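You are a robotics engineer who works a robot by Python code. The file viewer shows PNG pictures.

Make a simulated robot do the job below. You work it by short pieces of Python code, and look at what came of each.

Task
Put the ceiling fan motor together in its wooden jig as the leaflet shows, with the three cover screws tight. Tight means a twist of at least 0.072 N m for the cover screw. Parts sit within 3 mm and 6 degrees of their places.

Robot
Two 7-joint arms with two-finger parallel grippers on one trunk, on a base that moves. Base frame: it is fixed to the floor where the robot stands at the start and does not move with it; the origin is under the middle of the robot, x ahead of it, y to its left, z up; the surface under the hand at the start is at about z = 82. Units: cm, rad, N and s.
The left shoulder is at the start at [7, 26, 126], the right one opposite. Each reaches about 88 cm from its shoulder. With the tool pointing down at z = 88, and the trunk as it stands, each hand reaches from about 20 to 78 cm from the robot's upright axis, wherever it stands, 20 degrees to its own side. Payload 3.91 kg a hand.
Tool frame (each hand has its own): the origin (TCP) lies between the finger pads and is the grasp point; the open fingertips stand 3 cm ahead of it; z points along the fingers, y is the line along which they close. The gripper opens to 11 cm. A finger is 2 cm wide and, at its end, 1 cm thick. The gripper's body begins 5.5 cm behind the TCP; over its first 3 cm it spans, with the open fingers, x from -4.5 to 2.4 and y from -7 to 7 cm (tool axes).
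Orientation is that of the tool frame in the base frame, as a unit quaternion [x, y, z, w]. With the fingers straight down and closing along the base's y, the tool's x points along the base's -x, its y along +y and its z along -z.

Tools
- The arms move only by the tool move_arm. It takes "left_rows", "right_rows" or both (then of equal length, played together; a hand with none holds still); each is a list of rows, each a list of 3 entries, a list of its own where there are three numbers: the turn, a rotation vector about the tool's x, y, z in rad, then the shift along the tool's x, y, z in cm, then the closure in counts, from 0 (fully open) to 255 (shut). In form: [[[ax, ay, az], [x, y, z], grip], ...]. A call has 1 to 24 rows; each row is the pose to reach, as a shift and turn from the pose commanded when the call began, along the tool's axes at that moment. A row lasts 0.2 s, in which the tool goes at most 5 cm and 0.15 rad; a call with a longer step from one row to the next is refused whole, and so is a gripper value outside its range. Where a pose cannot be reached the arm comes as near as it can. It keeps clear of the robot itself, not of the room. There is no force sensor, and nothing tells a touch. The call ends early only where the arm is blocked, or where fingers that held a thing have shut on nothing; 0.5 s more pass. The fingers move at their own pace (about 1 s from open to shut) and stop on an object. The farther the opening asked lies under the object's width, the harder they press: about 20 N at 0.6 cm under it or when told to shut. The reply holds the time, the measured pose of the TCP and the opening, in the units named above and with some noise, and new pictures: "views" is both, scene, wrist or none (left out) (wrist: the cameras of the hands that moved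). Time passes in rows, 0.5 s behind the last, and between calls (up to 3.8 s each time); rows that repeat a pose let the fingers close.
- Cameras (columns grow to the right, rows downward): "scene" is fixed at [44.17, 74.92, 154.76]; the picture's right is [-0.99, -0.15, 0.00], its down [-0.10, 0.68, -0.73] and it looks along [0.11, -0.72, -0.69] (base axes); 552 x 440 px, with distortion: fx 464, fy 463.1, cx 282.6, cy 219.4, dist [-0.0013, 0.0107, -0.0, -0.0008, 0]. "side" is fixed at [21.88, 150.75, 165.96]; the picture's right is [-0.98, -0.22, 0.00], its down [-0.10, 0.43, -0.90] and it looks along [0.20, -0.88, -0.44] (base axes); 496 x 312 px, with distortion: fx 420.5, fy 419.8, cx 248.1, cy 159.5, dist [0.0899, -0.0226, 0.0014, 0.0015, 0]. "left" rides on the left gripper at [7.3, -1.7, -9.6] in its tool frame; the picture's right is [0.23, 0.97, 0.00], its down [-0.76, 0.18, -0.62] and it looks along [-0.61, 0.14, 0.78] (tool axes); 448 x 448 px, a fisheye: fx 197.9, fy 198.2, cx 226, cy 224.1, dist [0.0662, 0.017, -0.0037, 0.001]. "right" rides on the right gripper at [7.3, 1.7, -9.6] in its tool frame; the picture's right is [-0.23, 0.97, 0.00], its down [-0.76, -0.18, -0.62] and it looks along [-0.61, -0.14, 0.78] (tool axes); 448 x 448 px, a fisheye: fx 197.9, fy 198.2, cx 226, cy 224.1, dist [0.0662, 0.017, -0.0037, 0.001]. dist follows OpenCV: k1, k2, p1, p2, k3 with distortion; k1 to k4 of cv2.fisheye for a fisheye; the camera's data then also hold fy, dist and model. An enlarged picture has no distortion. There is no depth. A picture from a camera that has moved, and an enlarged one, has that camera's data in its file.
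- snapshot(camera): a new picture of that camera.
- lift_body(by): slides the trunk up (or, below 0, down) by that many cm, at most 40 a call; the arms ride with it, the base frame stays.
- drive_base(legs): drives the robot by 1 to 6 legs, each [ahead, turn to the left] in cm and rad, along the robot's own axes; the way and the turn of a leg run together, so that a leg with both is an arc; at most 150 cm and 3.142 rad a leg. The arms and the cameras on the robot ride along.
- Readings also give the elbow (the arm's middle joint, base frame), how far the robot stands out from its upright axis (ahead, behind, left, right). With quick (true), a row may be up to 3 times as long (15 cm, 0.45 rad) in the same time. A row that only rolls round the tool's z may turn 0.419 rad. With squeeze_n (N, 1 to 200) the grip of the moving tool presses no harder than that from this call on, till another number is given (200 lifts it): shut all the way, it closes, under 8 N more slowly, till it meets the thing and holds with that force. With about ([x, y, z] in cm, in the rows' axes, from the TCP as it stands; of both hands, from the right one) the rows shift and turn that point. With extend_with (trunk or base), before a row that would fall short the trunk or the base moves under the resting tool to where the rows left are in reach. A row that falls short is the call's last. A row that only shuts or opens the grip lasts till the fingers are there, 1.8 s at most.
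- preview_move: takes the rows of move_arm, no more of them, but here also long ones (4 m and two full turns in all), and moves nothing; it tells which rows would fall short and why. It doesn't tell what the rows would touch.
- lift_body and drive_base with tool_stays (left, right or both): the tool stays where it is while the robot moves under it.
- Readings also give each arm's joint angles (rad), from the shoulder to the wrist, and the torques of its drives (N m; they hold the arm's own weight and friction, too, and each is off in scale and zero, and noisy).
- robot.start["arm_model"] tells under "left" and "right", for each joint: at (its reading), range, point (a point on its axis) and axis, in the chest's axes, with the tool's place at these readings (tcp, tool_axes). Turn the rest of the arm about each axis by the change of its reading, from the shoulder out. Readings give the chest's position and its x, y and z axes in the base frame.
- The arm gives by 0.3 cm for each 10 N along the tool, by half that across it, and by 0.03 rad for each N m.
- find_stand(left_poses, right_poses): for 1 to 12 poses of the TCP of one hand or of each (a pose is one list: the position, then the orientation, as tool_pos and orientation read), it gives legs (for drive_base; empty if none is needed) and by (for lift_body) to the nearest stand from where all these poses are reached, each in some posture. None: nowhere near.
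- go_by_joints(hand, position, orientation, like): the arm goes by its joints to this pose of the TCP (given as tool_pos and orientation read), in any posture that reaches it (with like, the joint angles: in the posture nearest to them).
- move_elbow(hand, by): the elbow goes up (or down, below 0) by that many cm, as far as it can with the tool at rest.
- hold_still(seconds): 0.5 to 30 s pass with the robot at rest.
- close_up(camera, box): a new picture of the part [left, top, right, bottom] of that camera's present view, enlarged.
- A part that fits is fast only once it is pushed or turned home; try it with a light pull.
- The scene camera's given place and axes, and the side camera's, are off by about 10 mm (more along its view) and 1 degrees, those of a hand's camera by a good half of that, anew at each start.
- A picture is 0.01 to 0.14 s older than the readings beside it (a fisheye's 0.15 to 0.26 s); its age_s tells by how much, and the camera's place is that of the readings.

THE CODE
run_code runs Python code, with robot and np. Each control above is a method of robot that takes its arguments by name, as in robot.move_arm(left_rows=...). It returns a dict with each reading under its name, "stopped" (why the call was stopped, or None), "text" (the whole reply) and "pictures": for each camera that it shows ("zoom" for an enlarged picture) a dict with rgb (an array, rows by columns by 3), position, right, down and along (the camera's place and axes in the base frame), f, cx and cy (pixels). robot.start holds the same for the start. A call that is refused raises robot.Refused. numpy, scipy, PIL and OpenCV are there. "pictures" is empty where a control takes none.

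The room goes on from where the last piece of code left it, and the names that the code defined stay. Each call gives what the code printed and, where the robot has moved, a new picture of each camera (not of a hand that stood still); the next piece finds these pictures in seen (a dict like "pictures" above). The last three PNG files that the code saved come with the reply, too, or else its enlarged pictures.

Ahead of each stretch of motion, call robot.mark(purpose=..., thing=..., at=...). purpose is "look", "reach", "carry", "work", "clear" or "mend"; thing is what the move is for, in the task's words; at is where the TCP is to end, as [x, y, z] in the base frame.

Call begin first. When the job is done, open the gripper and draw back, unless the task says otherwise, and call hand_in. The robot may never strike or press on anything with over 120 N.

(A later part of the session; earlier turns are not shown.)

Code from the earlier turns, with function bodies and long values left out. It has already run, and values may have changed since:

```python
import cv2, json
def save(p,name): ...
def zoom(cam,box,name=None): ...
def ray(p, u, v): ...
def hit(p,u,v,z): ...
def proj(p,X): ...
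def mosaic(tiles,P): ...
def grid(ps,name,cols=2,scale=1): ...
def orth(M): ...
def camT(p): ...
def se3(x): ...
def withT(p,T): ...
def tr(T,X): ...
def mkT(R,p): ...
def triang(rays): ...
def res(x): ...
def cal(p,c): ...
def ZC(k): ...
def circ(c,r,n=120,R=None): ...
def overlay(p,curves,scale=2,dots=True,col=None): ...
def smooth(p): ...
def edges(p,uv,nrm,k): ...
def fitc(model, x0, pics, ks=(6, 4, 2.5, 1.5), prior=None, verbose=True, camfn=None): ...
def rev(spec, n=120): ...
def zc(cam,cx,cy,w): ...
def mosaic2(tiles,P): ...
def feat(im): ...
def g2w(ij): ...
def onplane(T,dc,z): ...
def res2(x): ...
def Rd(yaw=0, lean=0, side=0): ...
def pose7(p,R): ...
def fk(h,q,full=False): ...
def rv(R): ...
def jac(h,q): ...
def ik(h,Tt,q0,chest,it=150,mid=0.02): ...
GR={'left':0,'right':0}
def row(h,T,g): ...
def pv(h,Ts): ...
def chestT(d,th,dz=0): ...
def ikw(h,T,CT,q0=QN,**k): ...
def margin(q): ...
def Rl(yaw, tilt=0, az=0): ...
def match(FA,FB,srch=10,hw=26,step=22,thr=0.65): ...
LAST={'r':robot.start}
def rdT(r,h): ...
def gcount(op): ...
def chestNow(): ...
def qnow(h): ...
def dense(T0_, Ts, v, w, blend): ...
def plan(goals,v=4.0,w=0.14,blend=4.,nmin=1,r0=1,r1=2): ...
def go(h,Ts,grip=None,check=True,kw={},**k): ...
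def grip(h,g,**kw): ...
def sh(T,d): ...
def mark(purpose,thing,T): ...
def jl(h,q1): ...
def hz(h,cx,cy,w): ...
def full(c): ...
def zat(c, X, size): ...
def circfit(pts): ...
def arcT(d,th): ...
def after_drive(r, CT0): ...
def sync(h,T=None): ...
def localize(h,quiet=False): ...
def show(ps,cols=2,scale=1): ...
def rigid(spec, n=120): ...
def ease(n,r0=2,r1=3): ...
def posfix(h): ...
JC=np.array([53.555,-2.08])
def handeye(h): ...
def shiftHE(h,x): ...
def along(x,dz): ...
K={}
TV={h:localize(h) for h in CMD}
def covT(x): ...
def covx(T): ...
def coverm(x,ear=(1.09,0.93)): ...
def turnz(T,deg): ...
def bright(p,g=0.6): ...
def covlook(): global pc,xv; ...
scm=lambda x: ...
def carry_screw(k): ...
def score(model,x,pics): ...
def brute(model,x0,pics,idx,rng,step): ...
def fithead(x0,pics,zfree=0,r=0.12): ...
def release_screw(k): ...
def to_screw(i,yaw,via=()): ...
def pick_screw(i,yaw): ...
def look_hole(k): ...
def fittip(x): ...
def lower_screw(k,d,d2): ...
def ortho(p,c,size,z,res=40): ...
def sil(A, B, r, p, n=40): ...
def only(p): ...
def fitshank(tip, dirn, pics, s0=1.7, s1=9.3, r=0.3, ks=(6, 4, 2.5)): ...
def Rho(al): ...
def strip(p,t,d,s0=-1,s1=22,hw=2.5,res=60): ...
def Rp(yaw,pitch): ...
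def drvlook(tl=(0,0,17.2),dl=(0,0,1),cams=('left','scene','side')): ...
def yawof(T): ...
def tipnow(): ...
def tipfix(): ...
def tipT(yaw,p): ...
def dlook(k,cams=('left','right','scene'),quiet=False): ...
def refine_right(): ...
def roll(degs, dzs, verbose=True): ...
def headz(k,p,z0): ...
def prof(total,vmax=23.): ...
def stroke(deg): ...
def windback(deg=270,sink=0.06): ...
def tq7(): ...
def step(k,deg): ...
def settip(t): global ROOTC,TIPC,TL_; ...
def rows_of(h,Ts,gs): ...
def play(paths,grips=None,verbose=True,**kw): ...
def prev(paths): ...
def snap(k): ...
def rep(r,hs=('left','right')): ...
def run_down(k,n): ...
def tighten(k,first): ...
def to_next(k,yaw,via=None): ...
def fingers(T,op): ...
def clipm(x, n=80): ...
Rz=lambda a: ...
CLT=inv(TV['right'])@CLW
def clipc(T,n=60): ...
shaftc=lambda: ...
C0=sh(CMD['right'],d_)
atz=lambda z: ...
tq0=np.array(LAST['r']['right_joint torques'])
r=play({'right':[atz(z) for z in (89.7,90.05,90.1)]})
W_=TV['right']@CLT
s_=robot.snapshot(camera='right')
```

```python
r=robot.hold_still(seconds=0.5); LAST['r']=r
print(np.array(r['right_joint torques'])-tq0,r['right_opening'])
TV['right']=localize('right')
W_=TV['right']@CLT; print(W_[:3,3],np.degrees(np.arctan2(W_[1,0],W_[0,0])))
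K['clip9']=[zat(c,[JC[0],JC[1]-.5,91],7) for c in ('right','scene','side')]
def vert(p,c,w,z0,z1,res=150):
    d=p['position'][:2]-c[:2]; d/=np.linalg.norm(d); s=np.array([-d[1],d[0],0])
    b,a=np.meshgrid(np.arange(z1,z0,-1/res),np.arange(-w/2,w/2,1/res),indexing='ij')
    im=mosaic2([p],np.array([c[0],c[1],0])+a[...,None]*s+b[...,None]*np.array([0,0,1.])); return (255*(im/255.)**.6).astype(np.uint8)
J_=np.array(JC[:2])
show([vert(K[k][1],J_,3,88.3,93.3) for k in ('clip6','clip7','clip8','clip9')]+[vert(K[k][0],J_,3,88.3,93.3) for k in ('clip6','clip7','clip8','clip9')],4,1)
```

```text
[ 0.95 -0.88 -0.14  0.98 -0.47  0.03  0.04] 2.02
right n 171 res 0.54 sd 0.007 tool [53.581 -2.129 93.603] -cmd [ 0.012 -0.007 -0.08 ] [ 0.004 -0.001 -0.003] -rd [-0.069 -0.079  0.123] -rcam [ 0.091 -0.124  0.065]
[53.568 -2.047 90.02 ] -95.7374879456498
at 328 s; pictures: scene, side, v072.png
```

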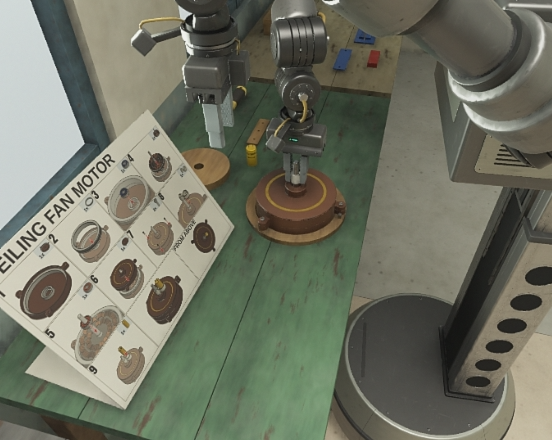

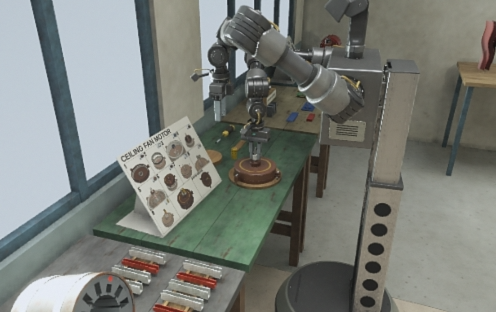

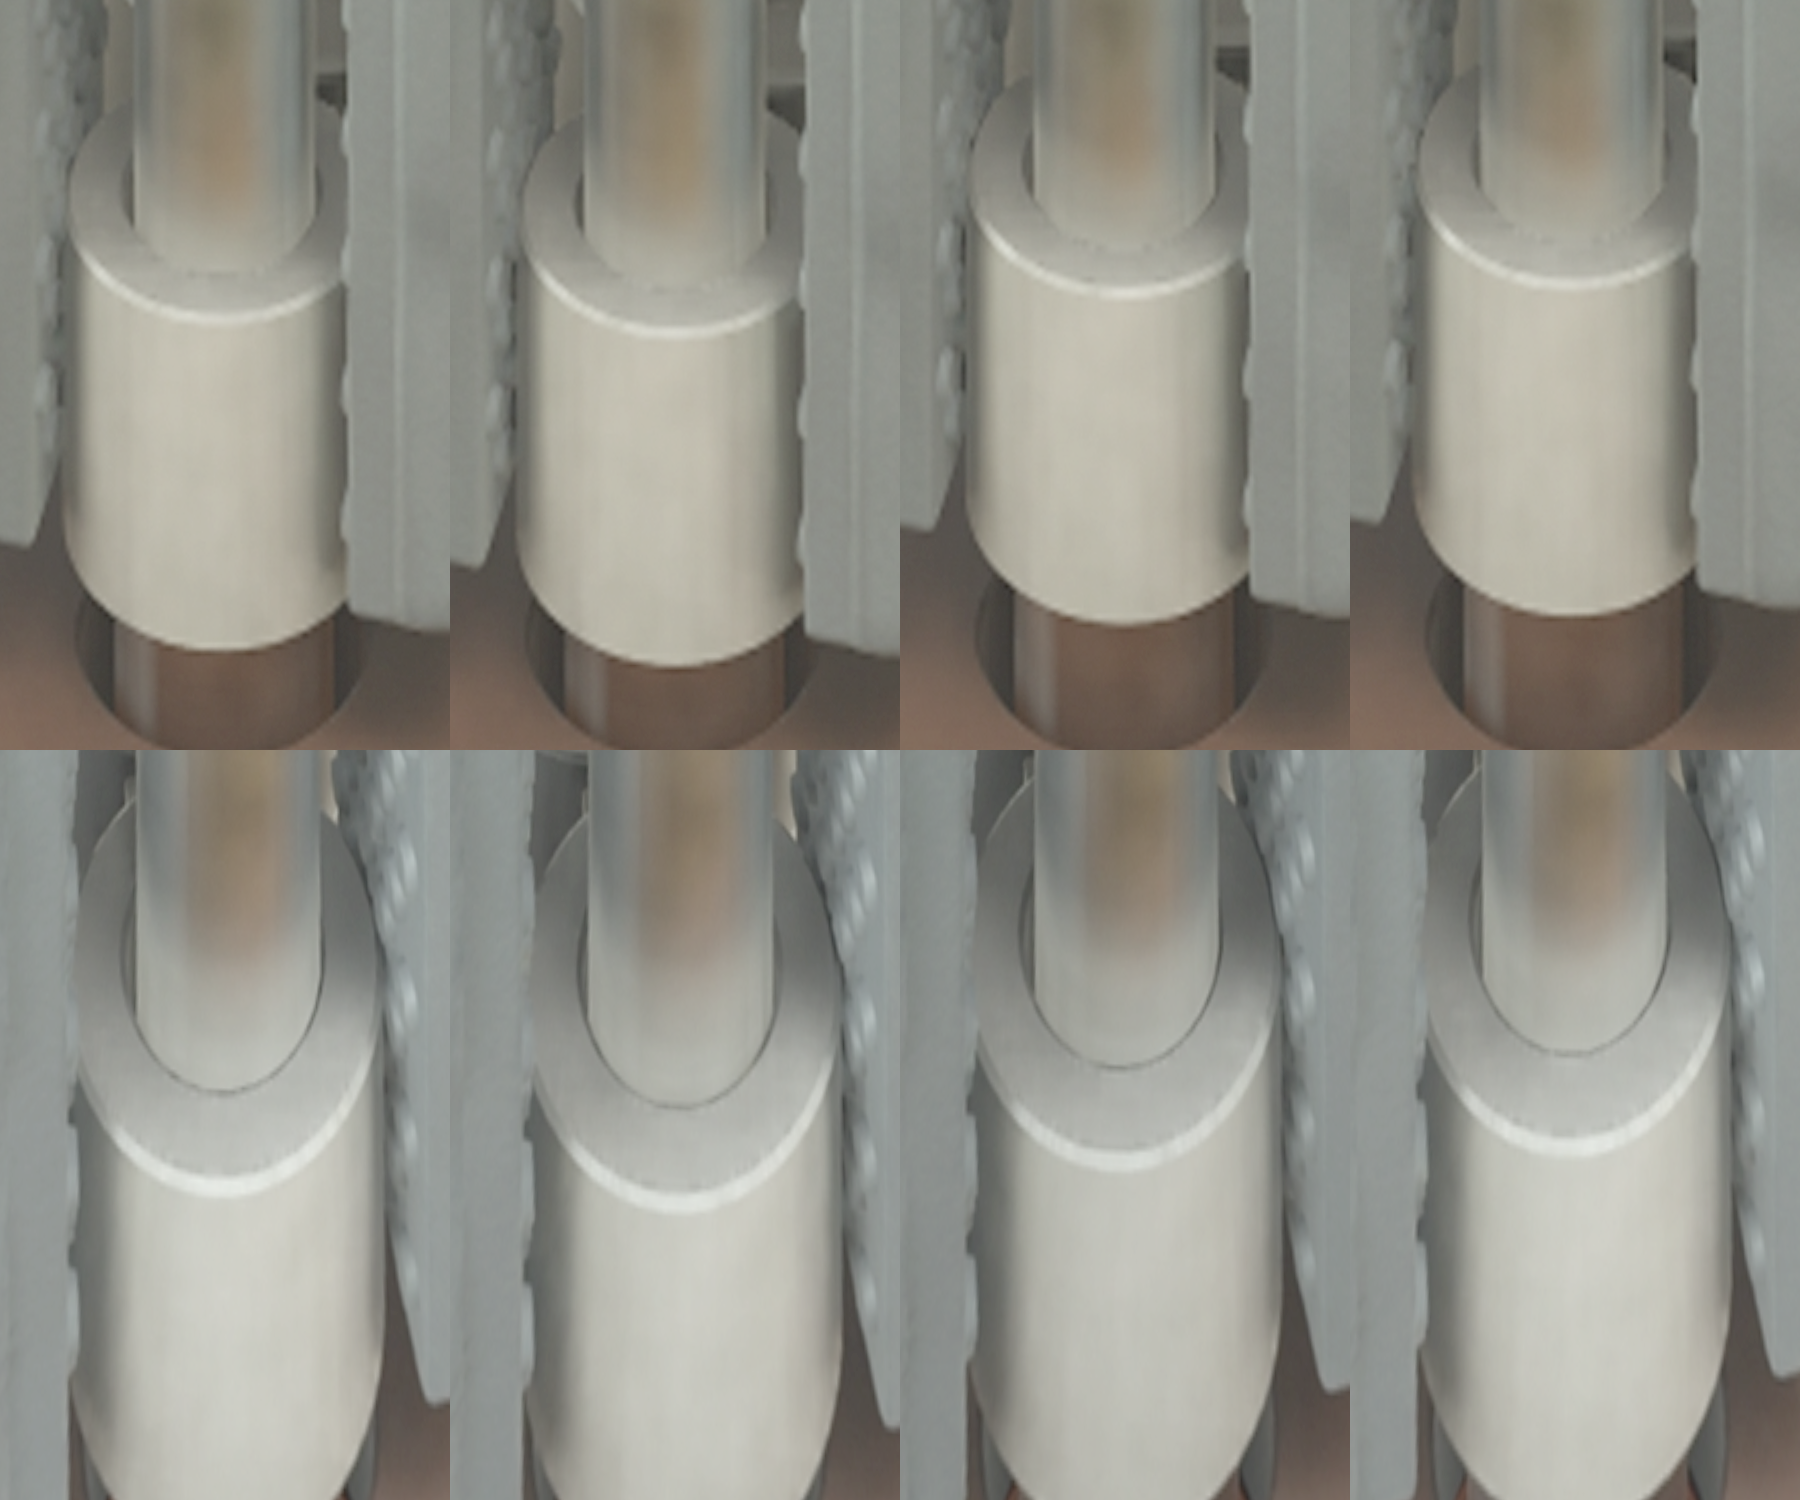

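```python
C0=sh(C0,[-0.03,0,0])
mark('work','capacitor clip',atz(89.0))
r=play({'right':[atz(z) for z in (91.2,92.3,92.0,91.2,90.5,90.1,89.75,89.4,89.1,89.0)]})
print(np.array(r['right_joint torques'])-tq0,r['right_opening'])
TV['right']=localize('right')
W_=TV['right']@CLT; print(W_[:3,3],np.degrees(np.arctan2(W_[1,0],W_[0,0])))
K['clip10']=[zat(c,[JC[0],JC[1]-.5,91],7) for c in ('right','scene','side')]
show([vert(K[k][1],J_,3,88.3,94.3) for k in ('clip6','clip7','clip9','clip10')]+[vert(K[k][2],J_,3,88.3,95.6,120) for k in ('clip6','clip7','clip9','clip10')],4,1)
```

```text
[-6.53 -2.79 -5.08  1.01 -0.16 -0.15  0.02] 2.0
right n 166 res 0.43 sd 0.007 tool [53.547 -2.046 93.37 ] -cmd [0.008 0.076 0.787] [ 0.005 -0.004 -0.004] -rd [-0.043 -0.096  0.11 ] -rcam [ 0.148 -0.084  0.116]
[53.544 -1.96  89.787] -95.77936024861386
at 330 s; pictures: scene, side, v073.png
```

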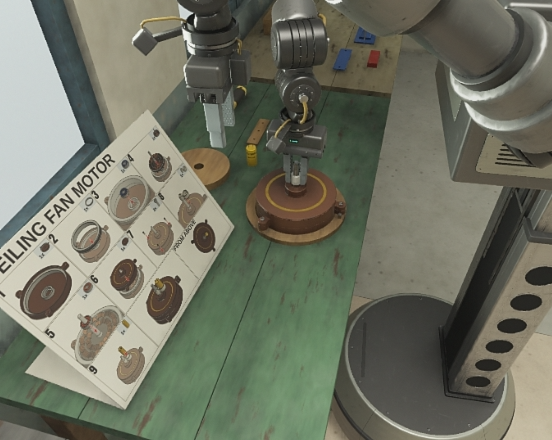

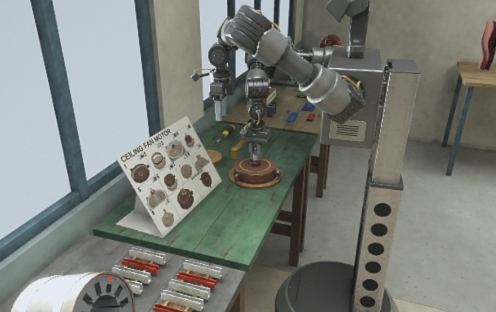

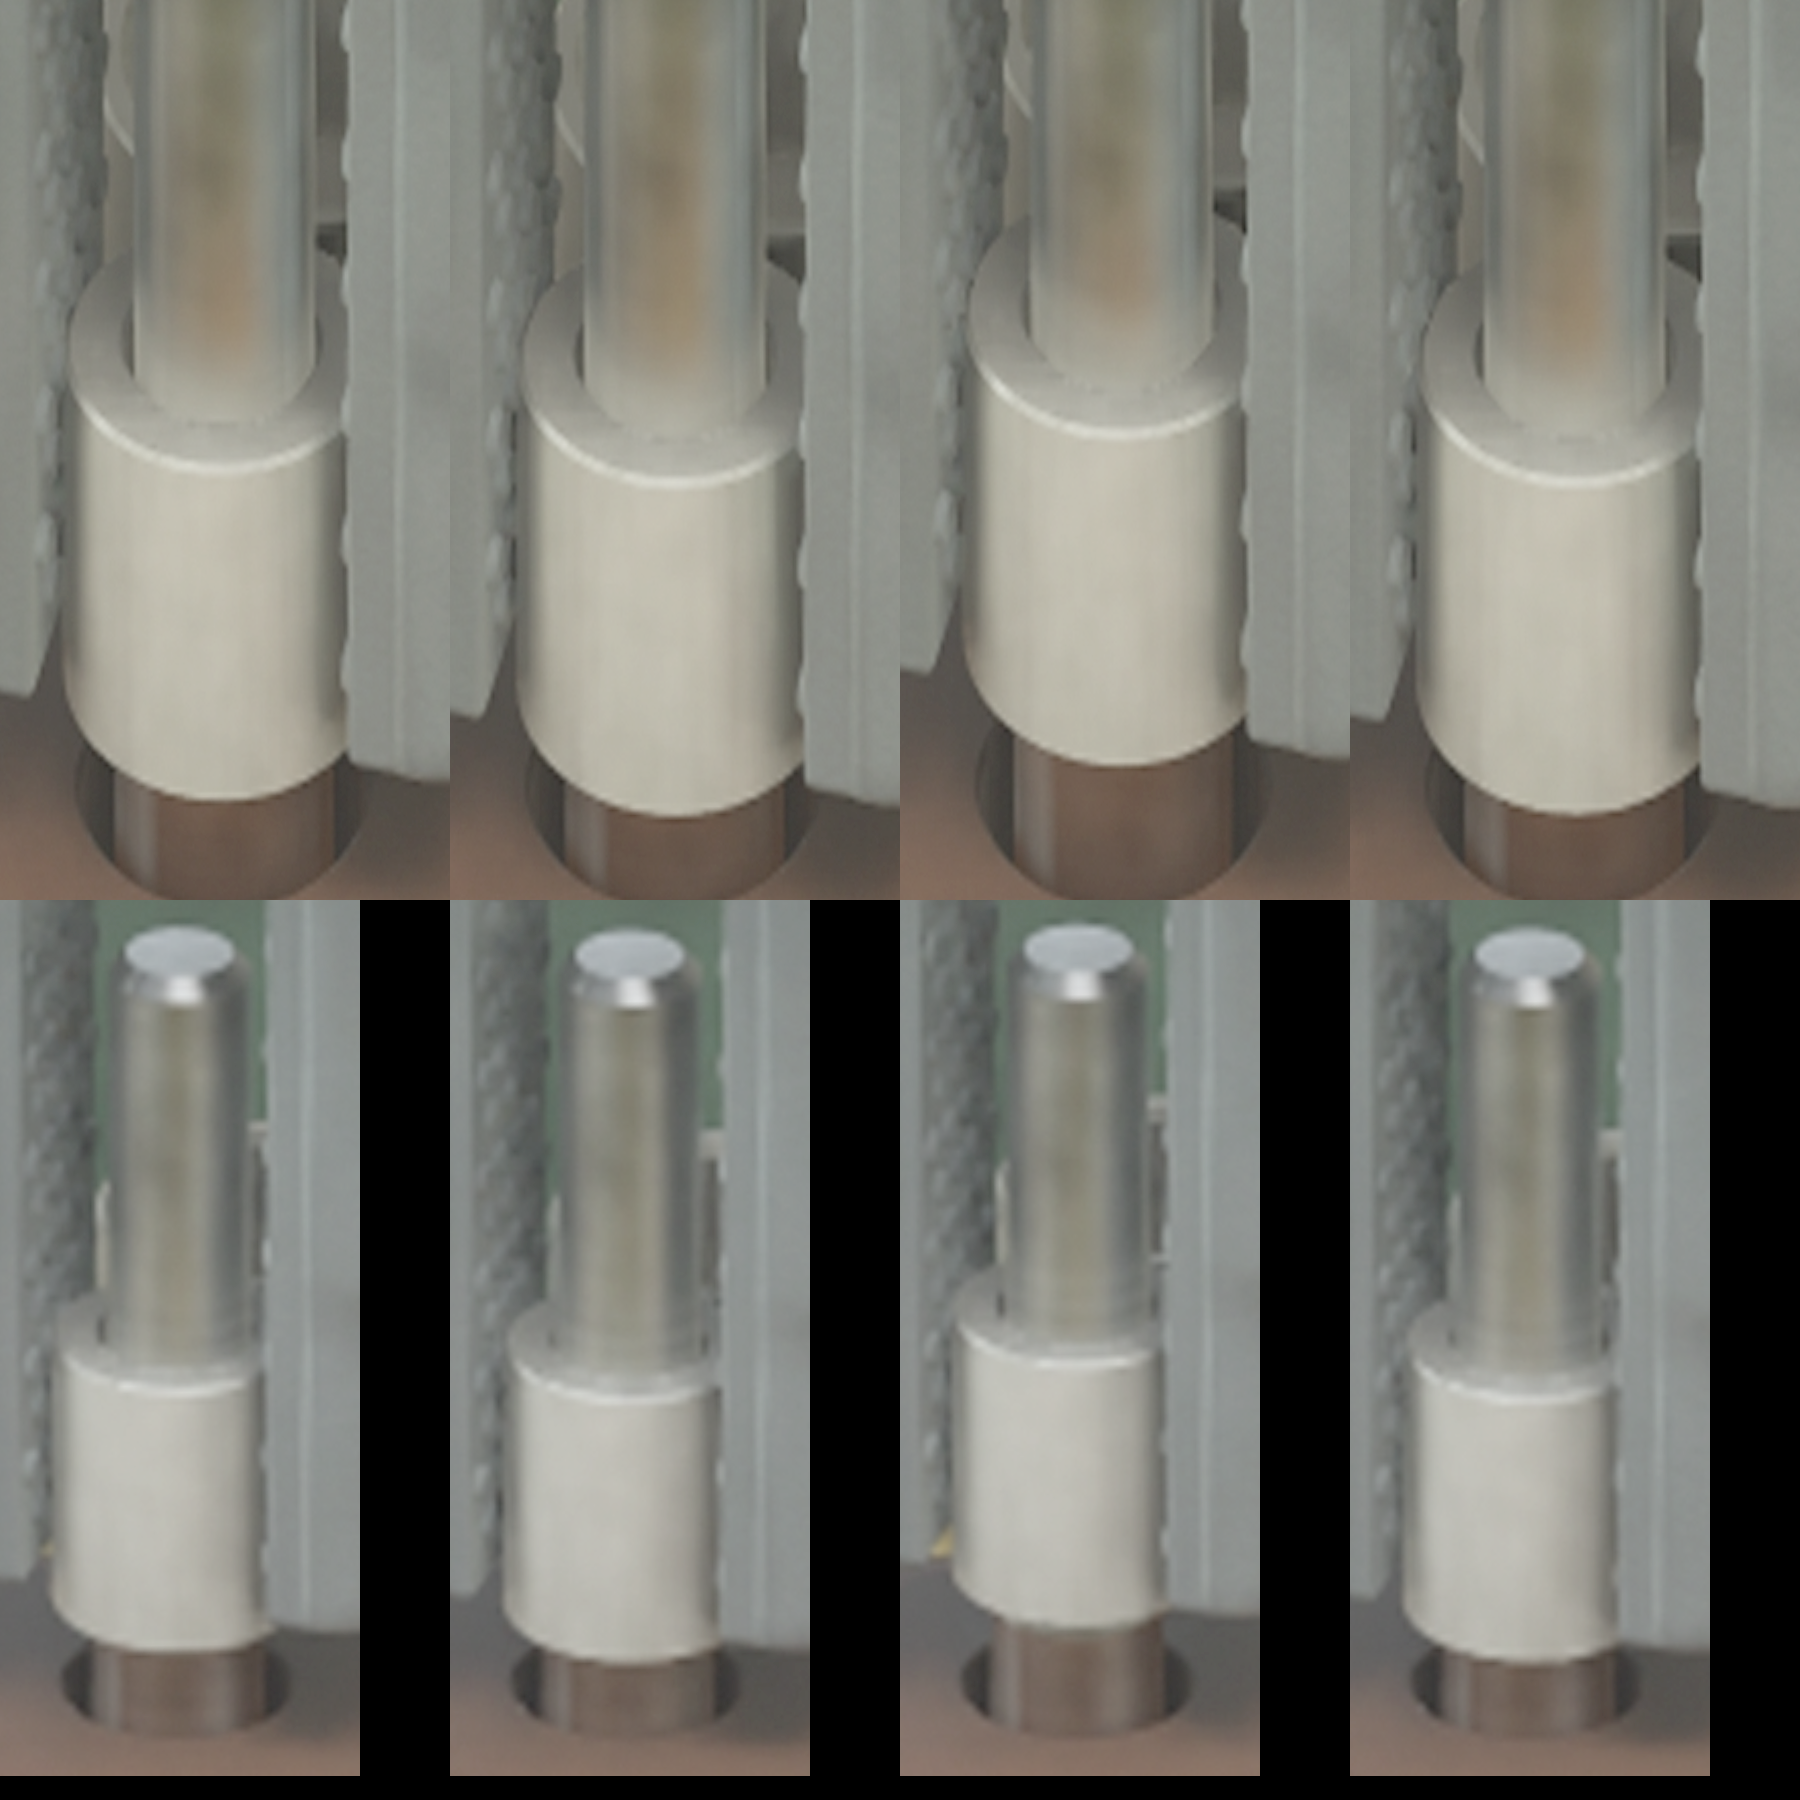

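```python
TV['left']=localize('left',quiet=True)
cp=np.array([66.59,-17.06,85.])
K['cap1']=[zat(c,cp,8) for c in ('scene','side','left','right')]
capm=lambda x:[(circ([x[0],x[1],x[3]],x[2],80),np.array([x[0],x[1],x[3]]),0),(circ([x[0],x[1],x[4]],x[2],80),np.array([x[0],x[1],x[4]]),1)]
xp0=np.array([66.59,-17.06,1.25,86.7,81.88])
def term(c,az,z):
    R=Rz(az); return [np.array([[s*.5,y,zz] for y in (-.25,.25) for zz in np.linspace(0,.8,5)])@R.T+[c[0],c[1],z] for s in (-1,1)]
show([overlay(p,[m[0][::2] for m in capm(xp0)]+term(xp0,-6,86.8),1) for p in K['cap1']],2,1.7)
```

```text
at 330 s; pictures: v074.png
```

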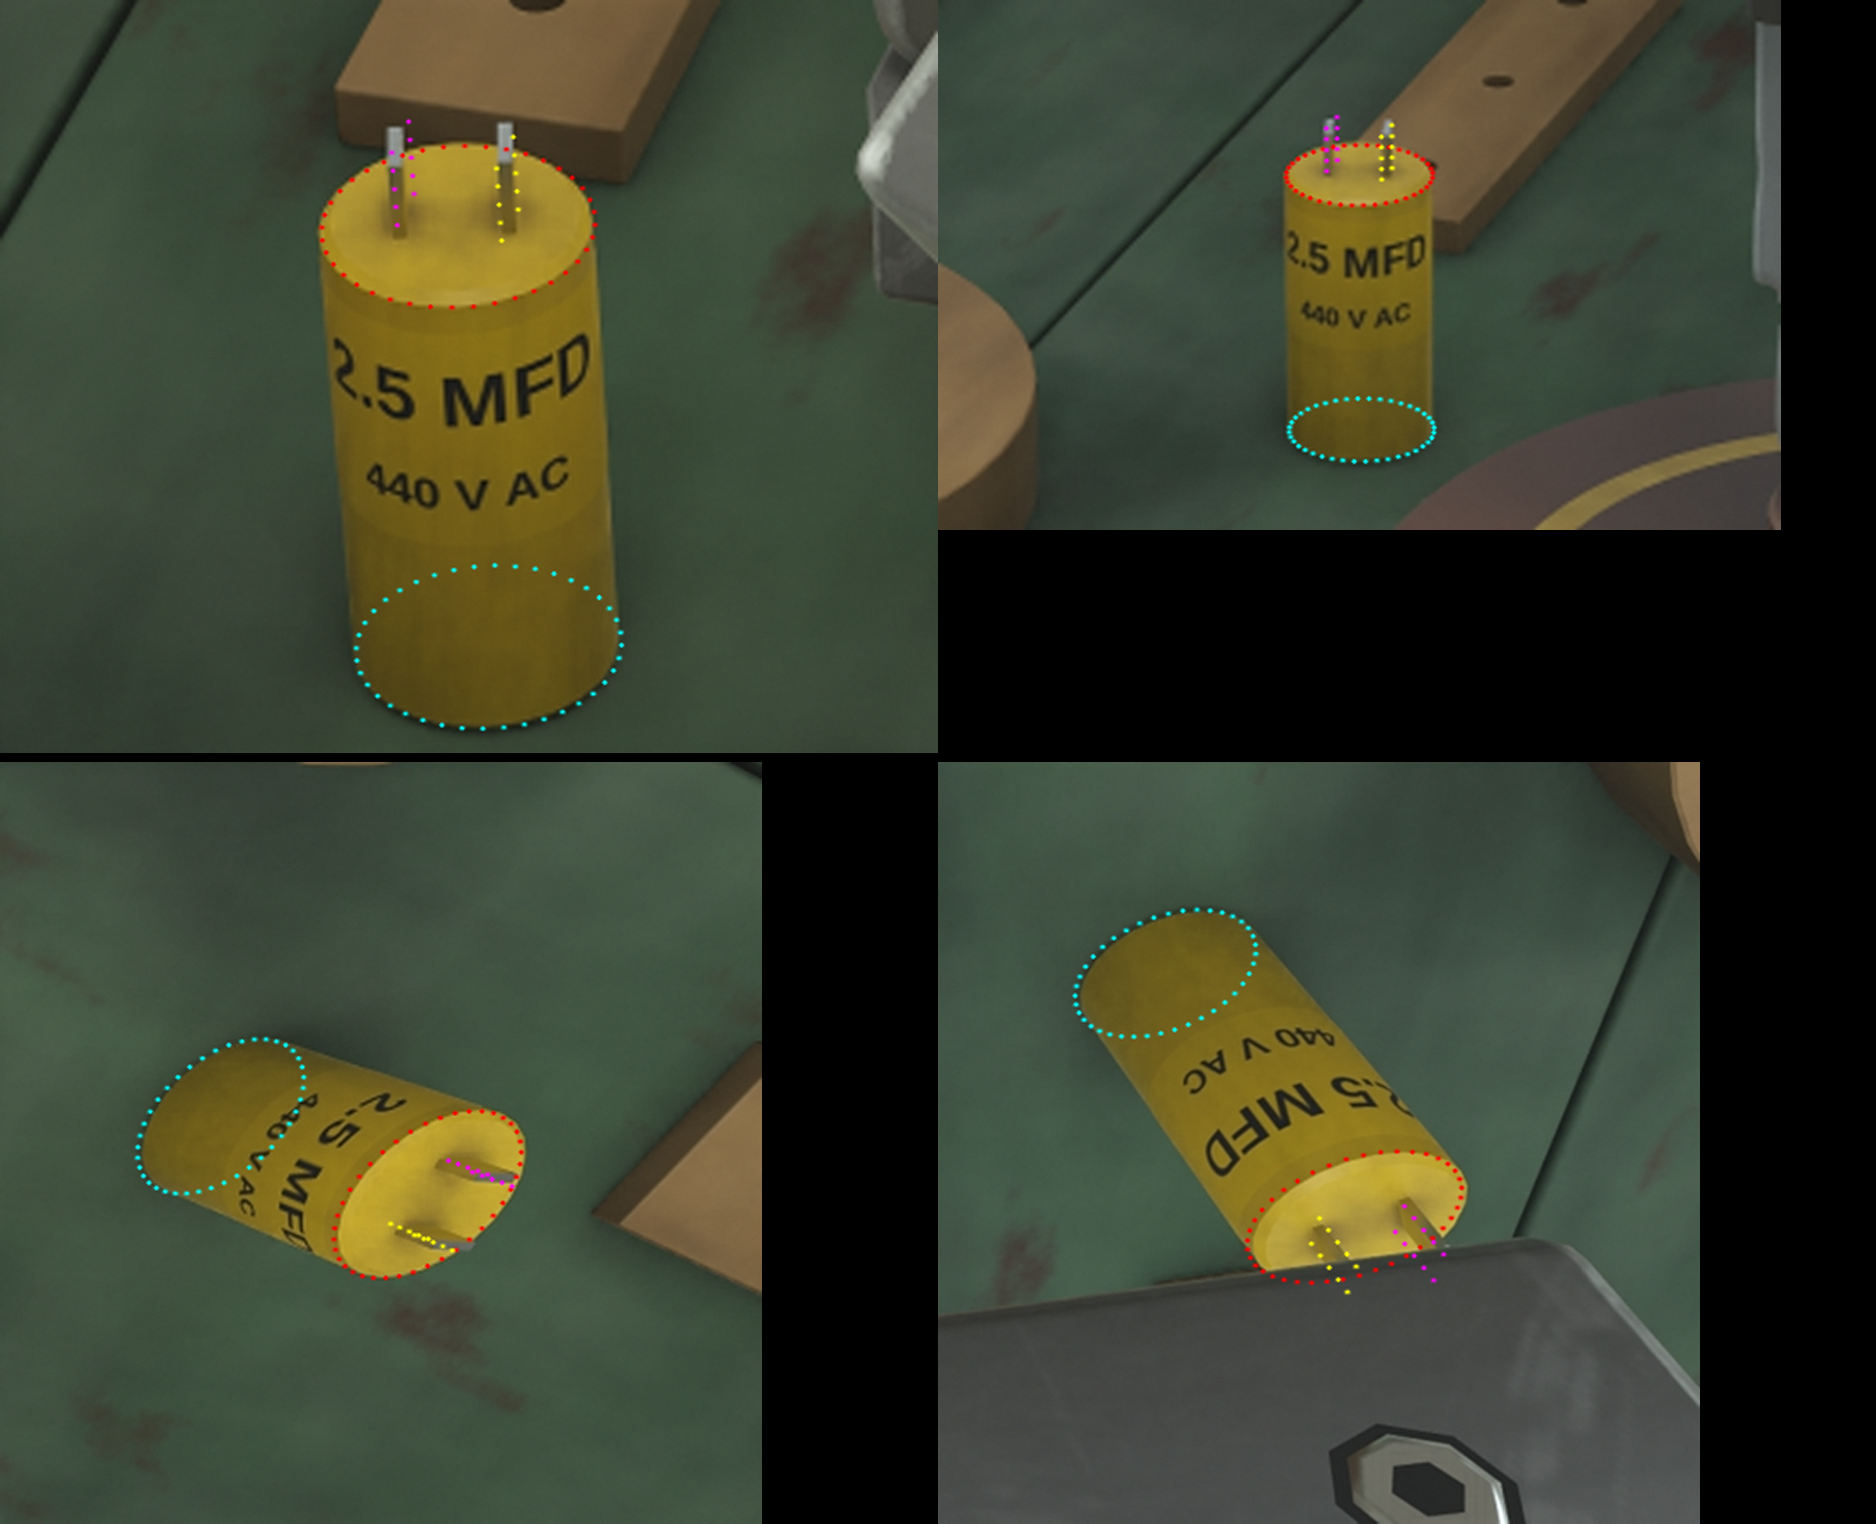

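```python
xp=fitc(capm,xp0,K['cap1'],ks=(4,3,2))
ps=[zc('scene',160,286,30),zc('scene',125,324,30),zc('scene',123,352,30),zc('left',213,49,40),zc('left',268,88,40)]
def cr(p,f=.4):
    im=p['rgb']; h,w=im.shape[:2]; s=int(min(h,w)*f/2); im=im[h//2-s:h//2+s,w//2-s:w//2+s]; return cv2.resize(im,(600,600),interpolation=cv2.INTER_CUBIC)
show([cr(p,.3) for p in ps[:3]]+[cr(p,.7) for p in ps[3:]],3)
```

```text
n 429 med 0.55 [ 66.63  -17.128   1.252  86.664  81.865]
at 330 s; pictures: v075.png
```

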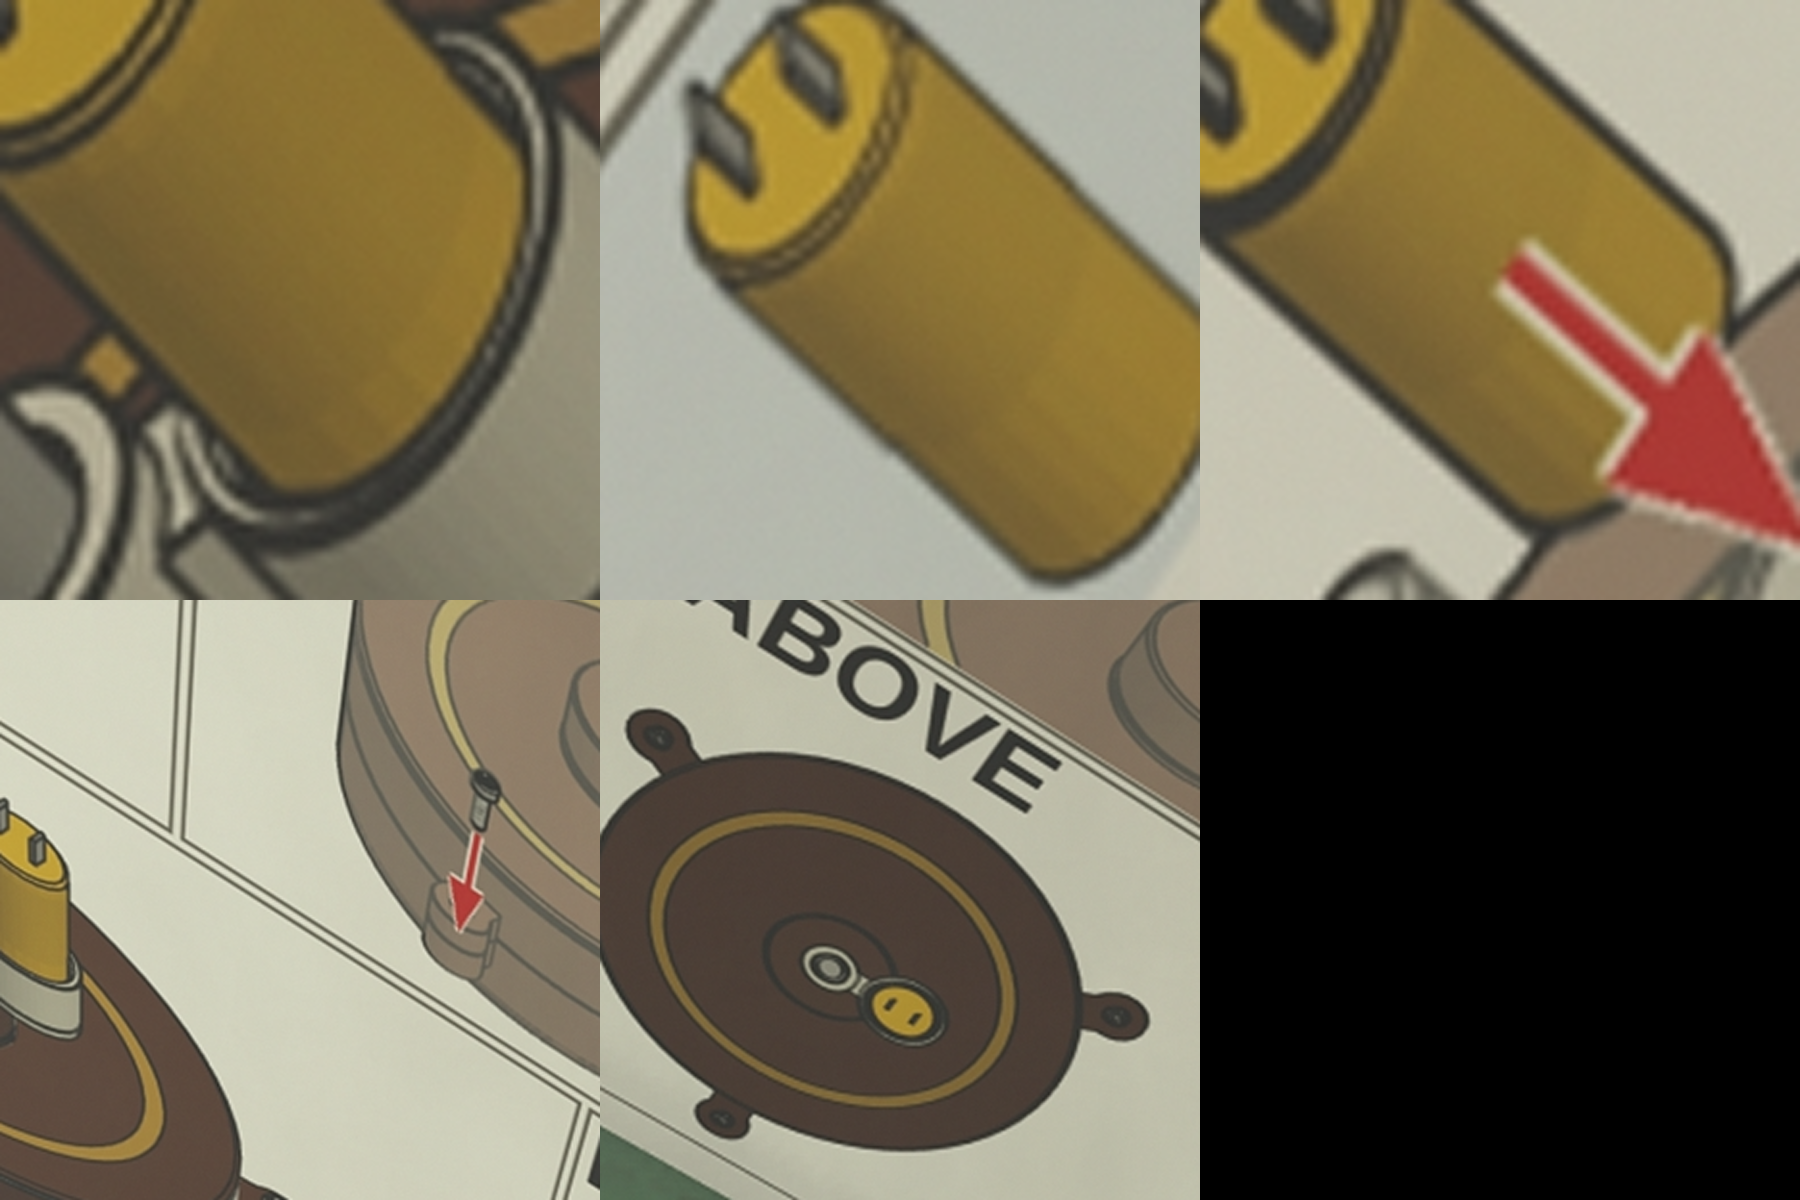

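```python
GP=mkT(Rd(193.7),[xp[0],xp[1],87.73]); HP=sh(GP,[0,0,3.3])
mark('clear','capacitor clip',atz(96.5))
r=play({'right':[atz(89.72),atz(89.72)]},{'right':[255,gcount(4.4)]})
Pc=plan({'right':[atz(97.3),sh(HP,[-1,1,4.0]),HP]},blend=1.5,w=0.145); tc=prev(Pc); print(tc,len(Pc['right'])); print(np.round([T[:3,3] for T in Pc['right']],1))
assert tc.startswith('every row')
mark('reach','capacitor',GP)
r=play(Pc)
TV['right']=localize('right'); TV['left']=localize('left',quiet=True)
CLW2=mkT(Rz(-95.8),[JC[0],JC[1],89.83])
K['clip11']=[zat(c,[JC[0],JC[1]-1.7,91.5],8) for c in ('scene','left','right')]
K['cap2']=[zat('right',[xp[0],xp[1],85],6)]
show([overlay(p,clipc(CLW2,40),1) for p in K['clip11']]+[overlay(p,[m[0][::2] for m in capm(xp)]+term(xp,13.7,86.66),1) for p in K['cap2']],2,1.7)
```

```text
every row is in reach 14
[[ 53.5  -2.1  95.3]
 [ 53.5  -2.1  99.2]
 [ 54.4  -3.1 100.5]
 [ 55.8  -4.7  99.8]
 [ 57.2  -6.3  99.1]
 [ 58.6  -8.   98.4]
 [ 60.   -9.6  97.7]
 [ 61.4 -11.3  97.1]
 [ 62.8 -12.9  96.4]
 [ 64.3 -14.5  95.7]
 [ 65.6 -16.1  94.7]
 [ 66.3 -16.8  92.4]
 [ 66.6 -17.1  91.1]
 [ 66.6 -17.1  91. ]]
right n 212 res 0.44 sd 0.008 tool [ 66.631 -17.129  91.033] -cmd [ 0.001 -0.     0.003] [0.002 0.001 0.002] -rd [-0.079  0.051  0.053] -rcam [ 0.017 -0.036 -0.047]
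at 334 s; pictures: scene, right, side, v076.png
```

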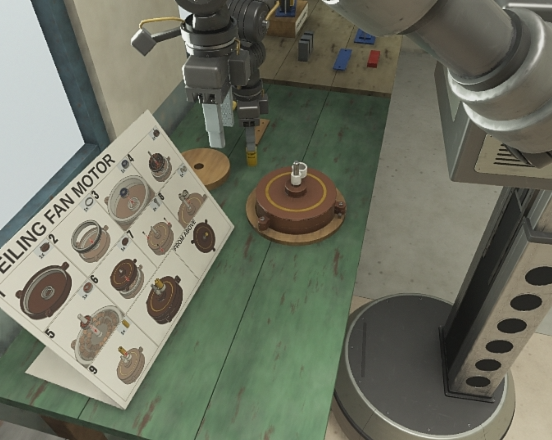

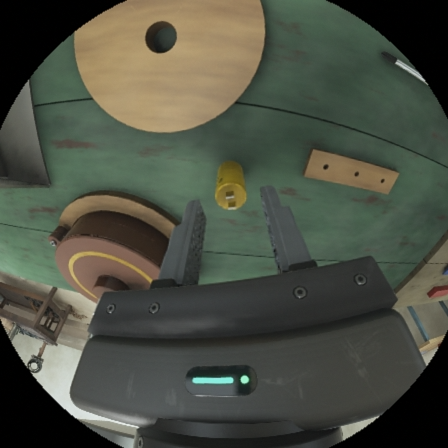

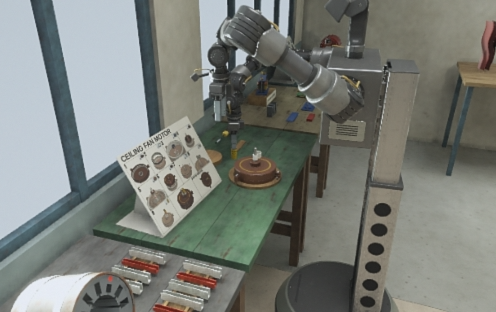

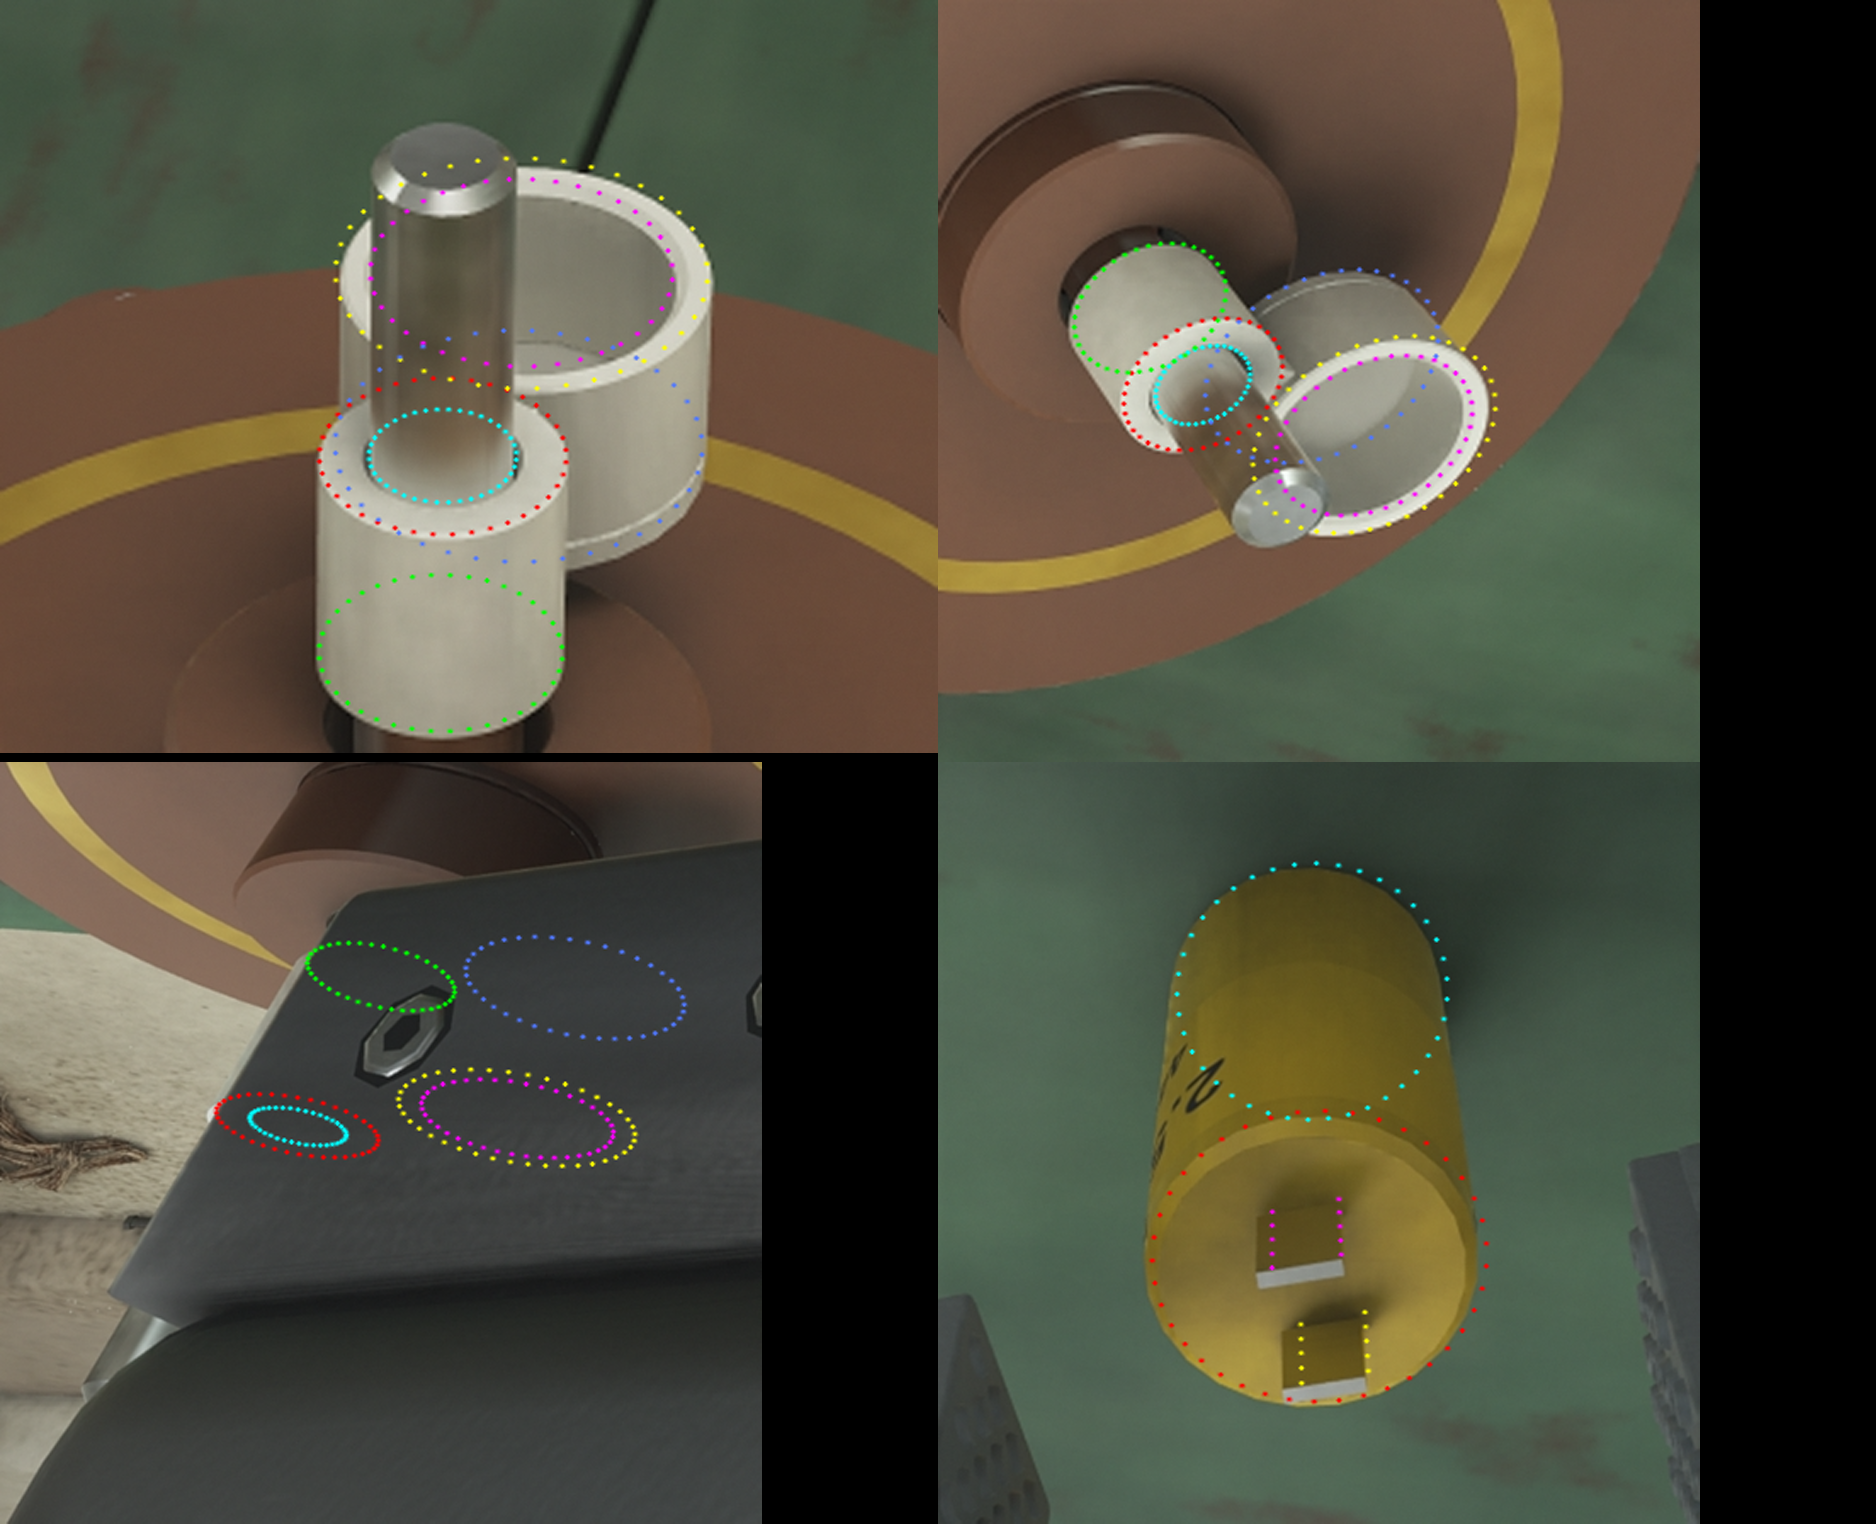

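```python
p=K['cap2'][0]
uv=lambda u,v:np.array([(u-938.4+.5)/1.7-.5,(v-761.6+.5)/1.7-.5])
def onz(p,u,z):
    d=p['along']+p['right']*(u[0]-p['cx'])/p['f']+p['down']*(u[1]-p['cy'])/p['f']; return p['position']+d*(z-p['position'][2])/d[2]
ta,tb=onz(p,uv(1300.5,1274.5),87.52),onz(p,uv(1324,1389),87.52); AZT=np.degrees(np.arctan2(*(ta-tb)[[1,0]])); print(ta,tb,AZT)
capm2=lambda x:[(circ([x[0],x[1],x[3]],x[2]-.1,80),np.array([x[0],x[1],x[3]]),0),(circ([x[0],x[1],x[4]],x[2],80),np.array([x[0],x[1],x[4]]),1)]
xp=fitc(capm2,[66.6,-17.08,1.25,86.72,81.93],K['cap1']+K['cap2']*2,ks=(4,3,2))
posfix('right')
GP=mkT(Rd(193.7),[xp[0],xp[1],87.73])
mark('reach','capacitor',GP)
P_=plan({'right':[GP]},v=1.8); n=len(P_['right']); P_['right'].append(GP)
r=play(P_,{'right':[GR['right']]*n+[255]})
print(r['right_opening'])
TV['right']=localize('right')
K['cap3']=[zat(c,[xp[0],xp[1],84.8],7.5) for c in ('right','scene')]
show([overlay(p,[m[0][::2] for m in capm2(xp)]+term(xp,AZT,86.72),1) for p in K['cap3']+K['cap2']],2,1.7)
```

```text
[ 67.037 -16.97   87.52 ] [ 66.067 -17.169  87.52 ] 11.63615778230634
n 477 med 0.46 [ 66.608 -17.067   1.246  86.806  81.905]
2.37
right n 138 res 0.51 sd 0.011 tool [ 66.615 -17.027  87.699] -cmd [ 0.007  0.04  -0.031] [ 0.002 -0.001  0.   ] -rd [-0.115 -0.067  0.059] -rcam [ 0.051  0.051 -0.083]
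at 336 s; pictures: scene, right, side, v077.png
```

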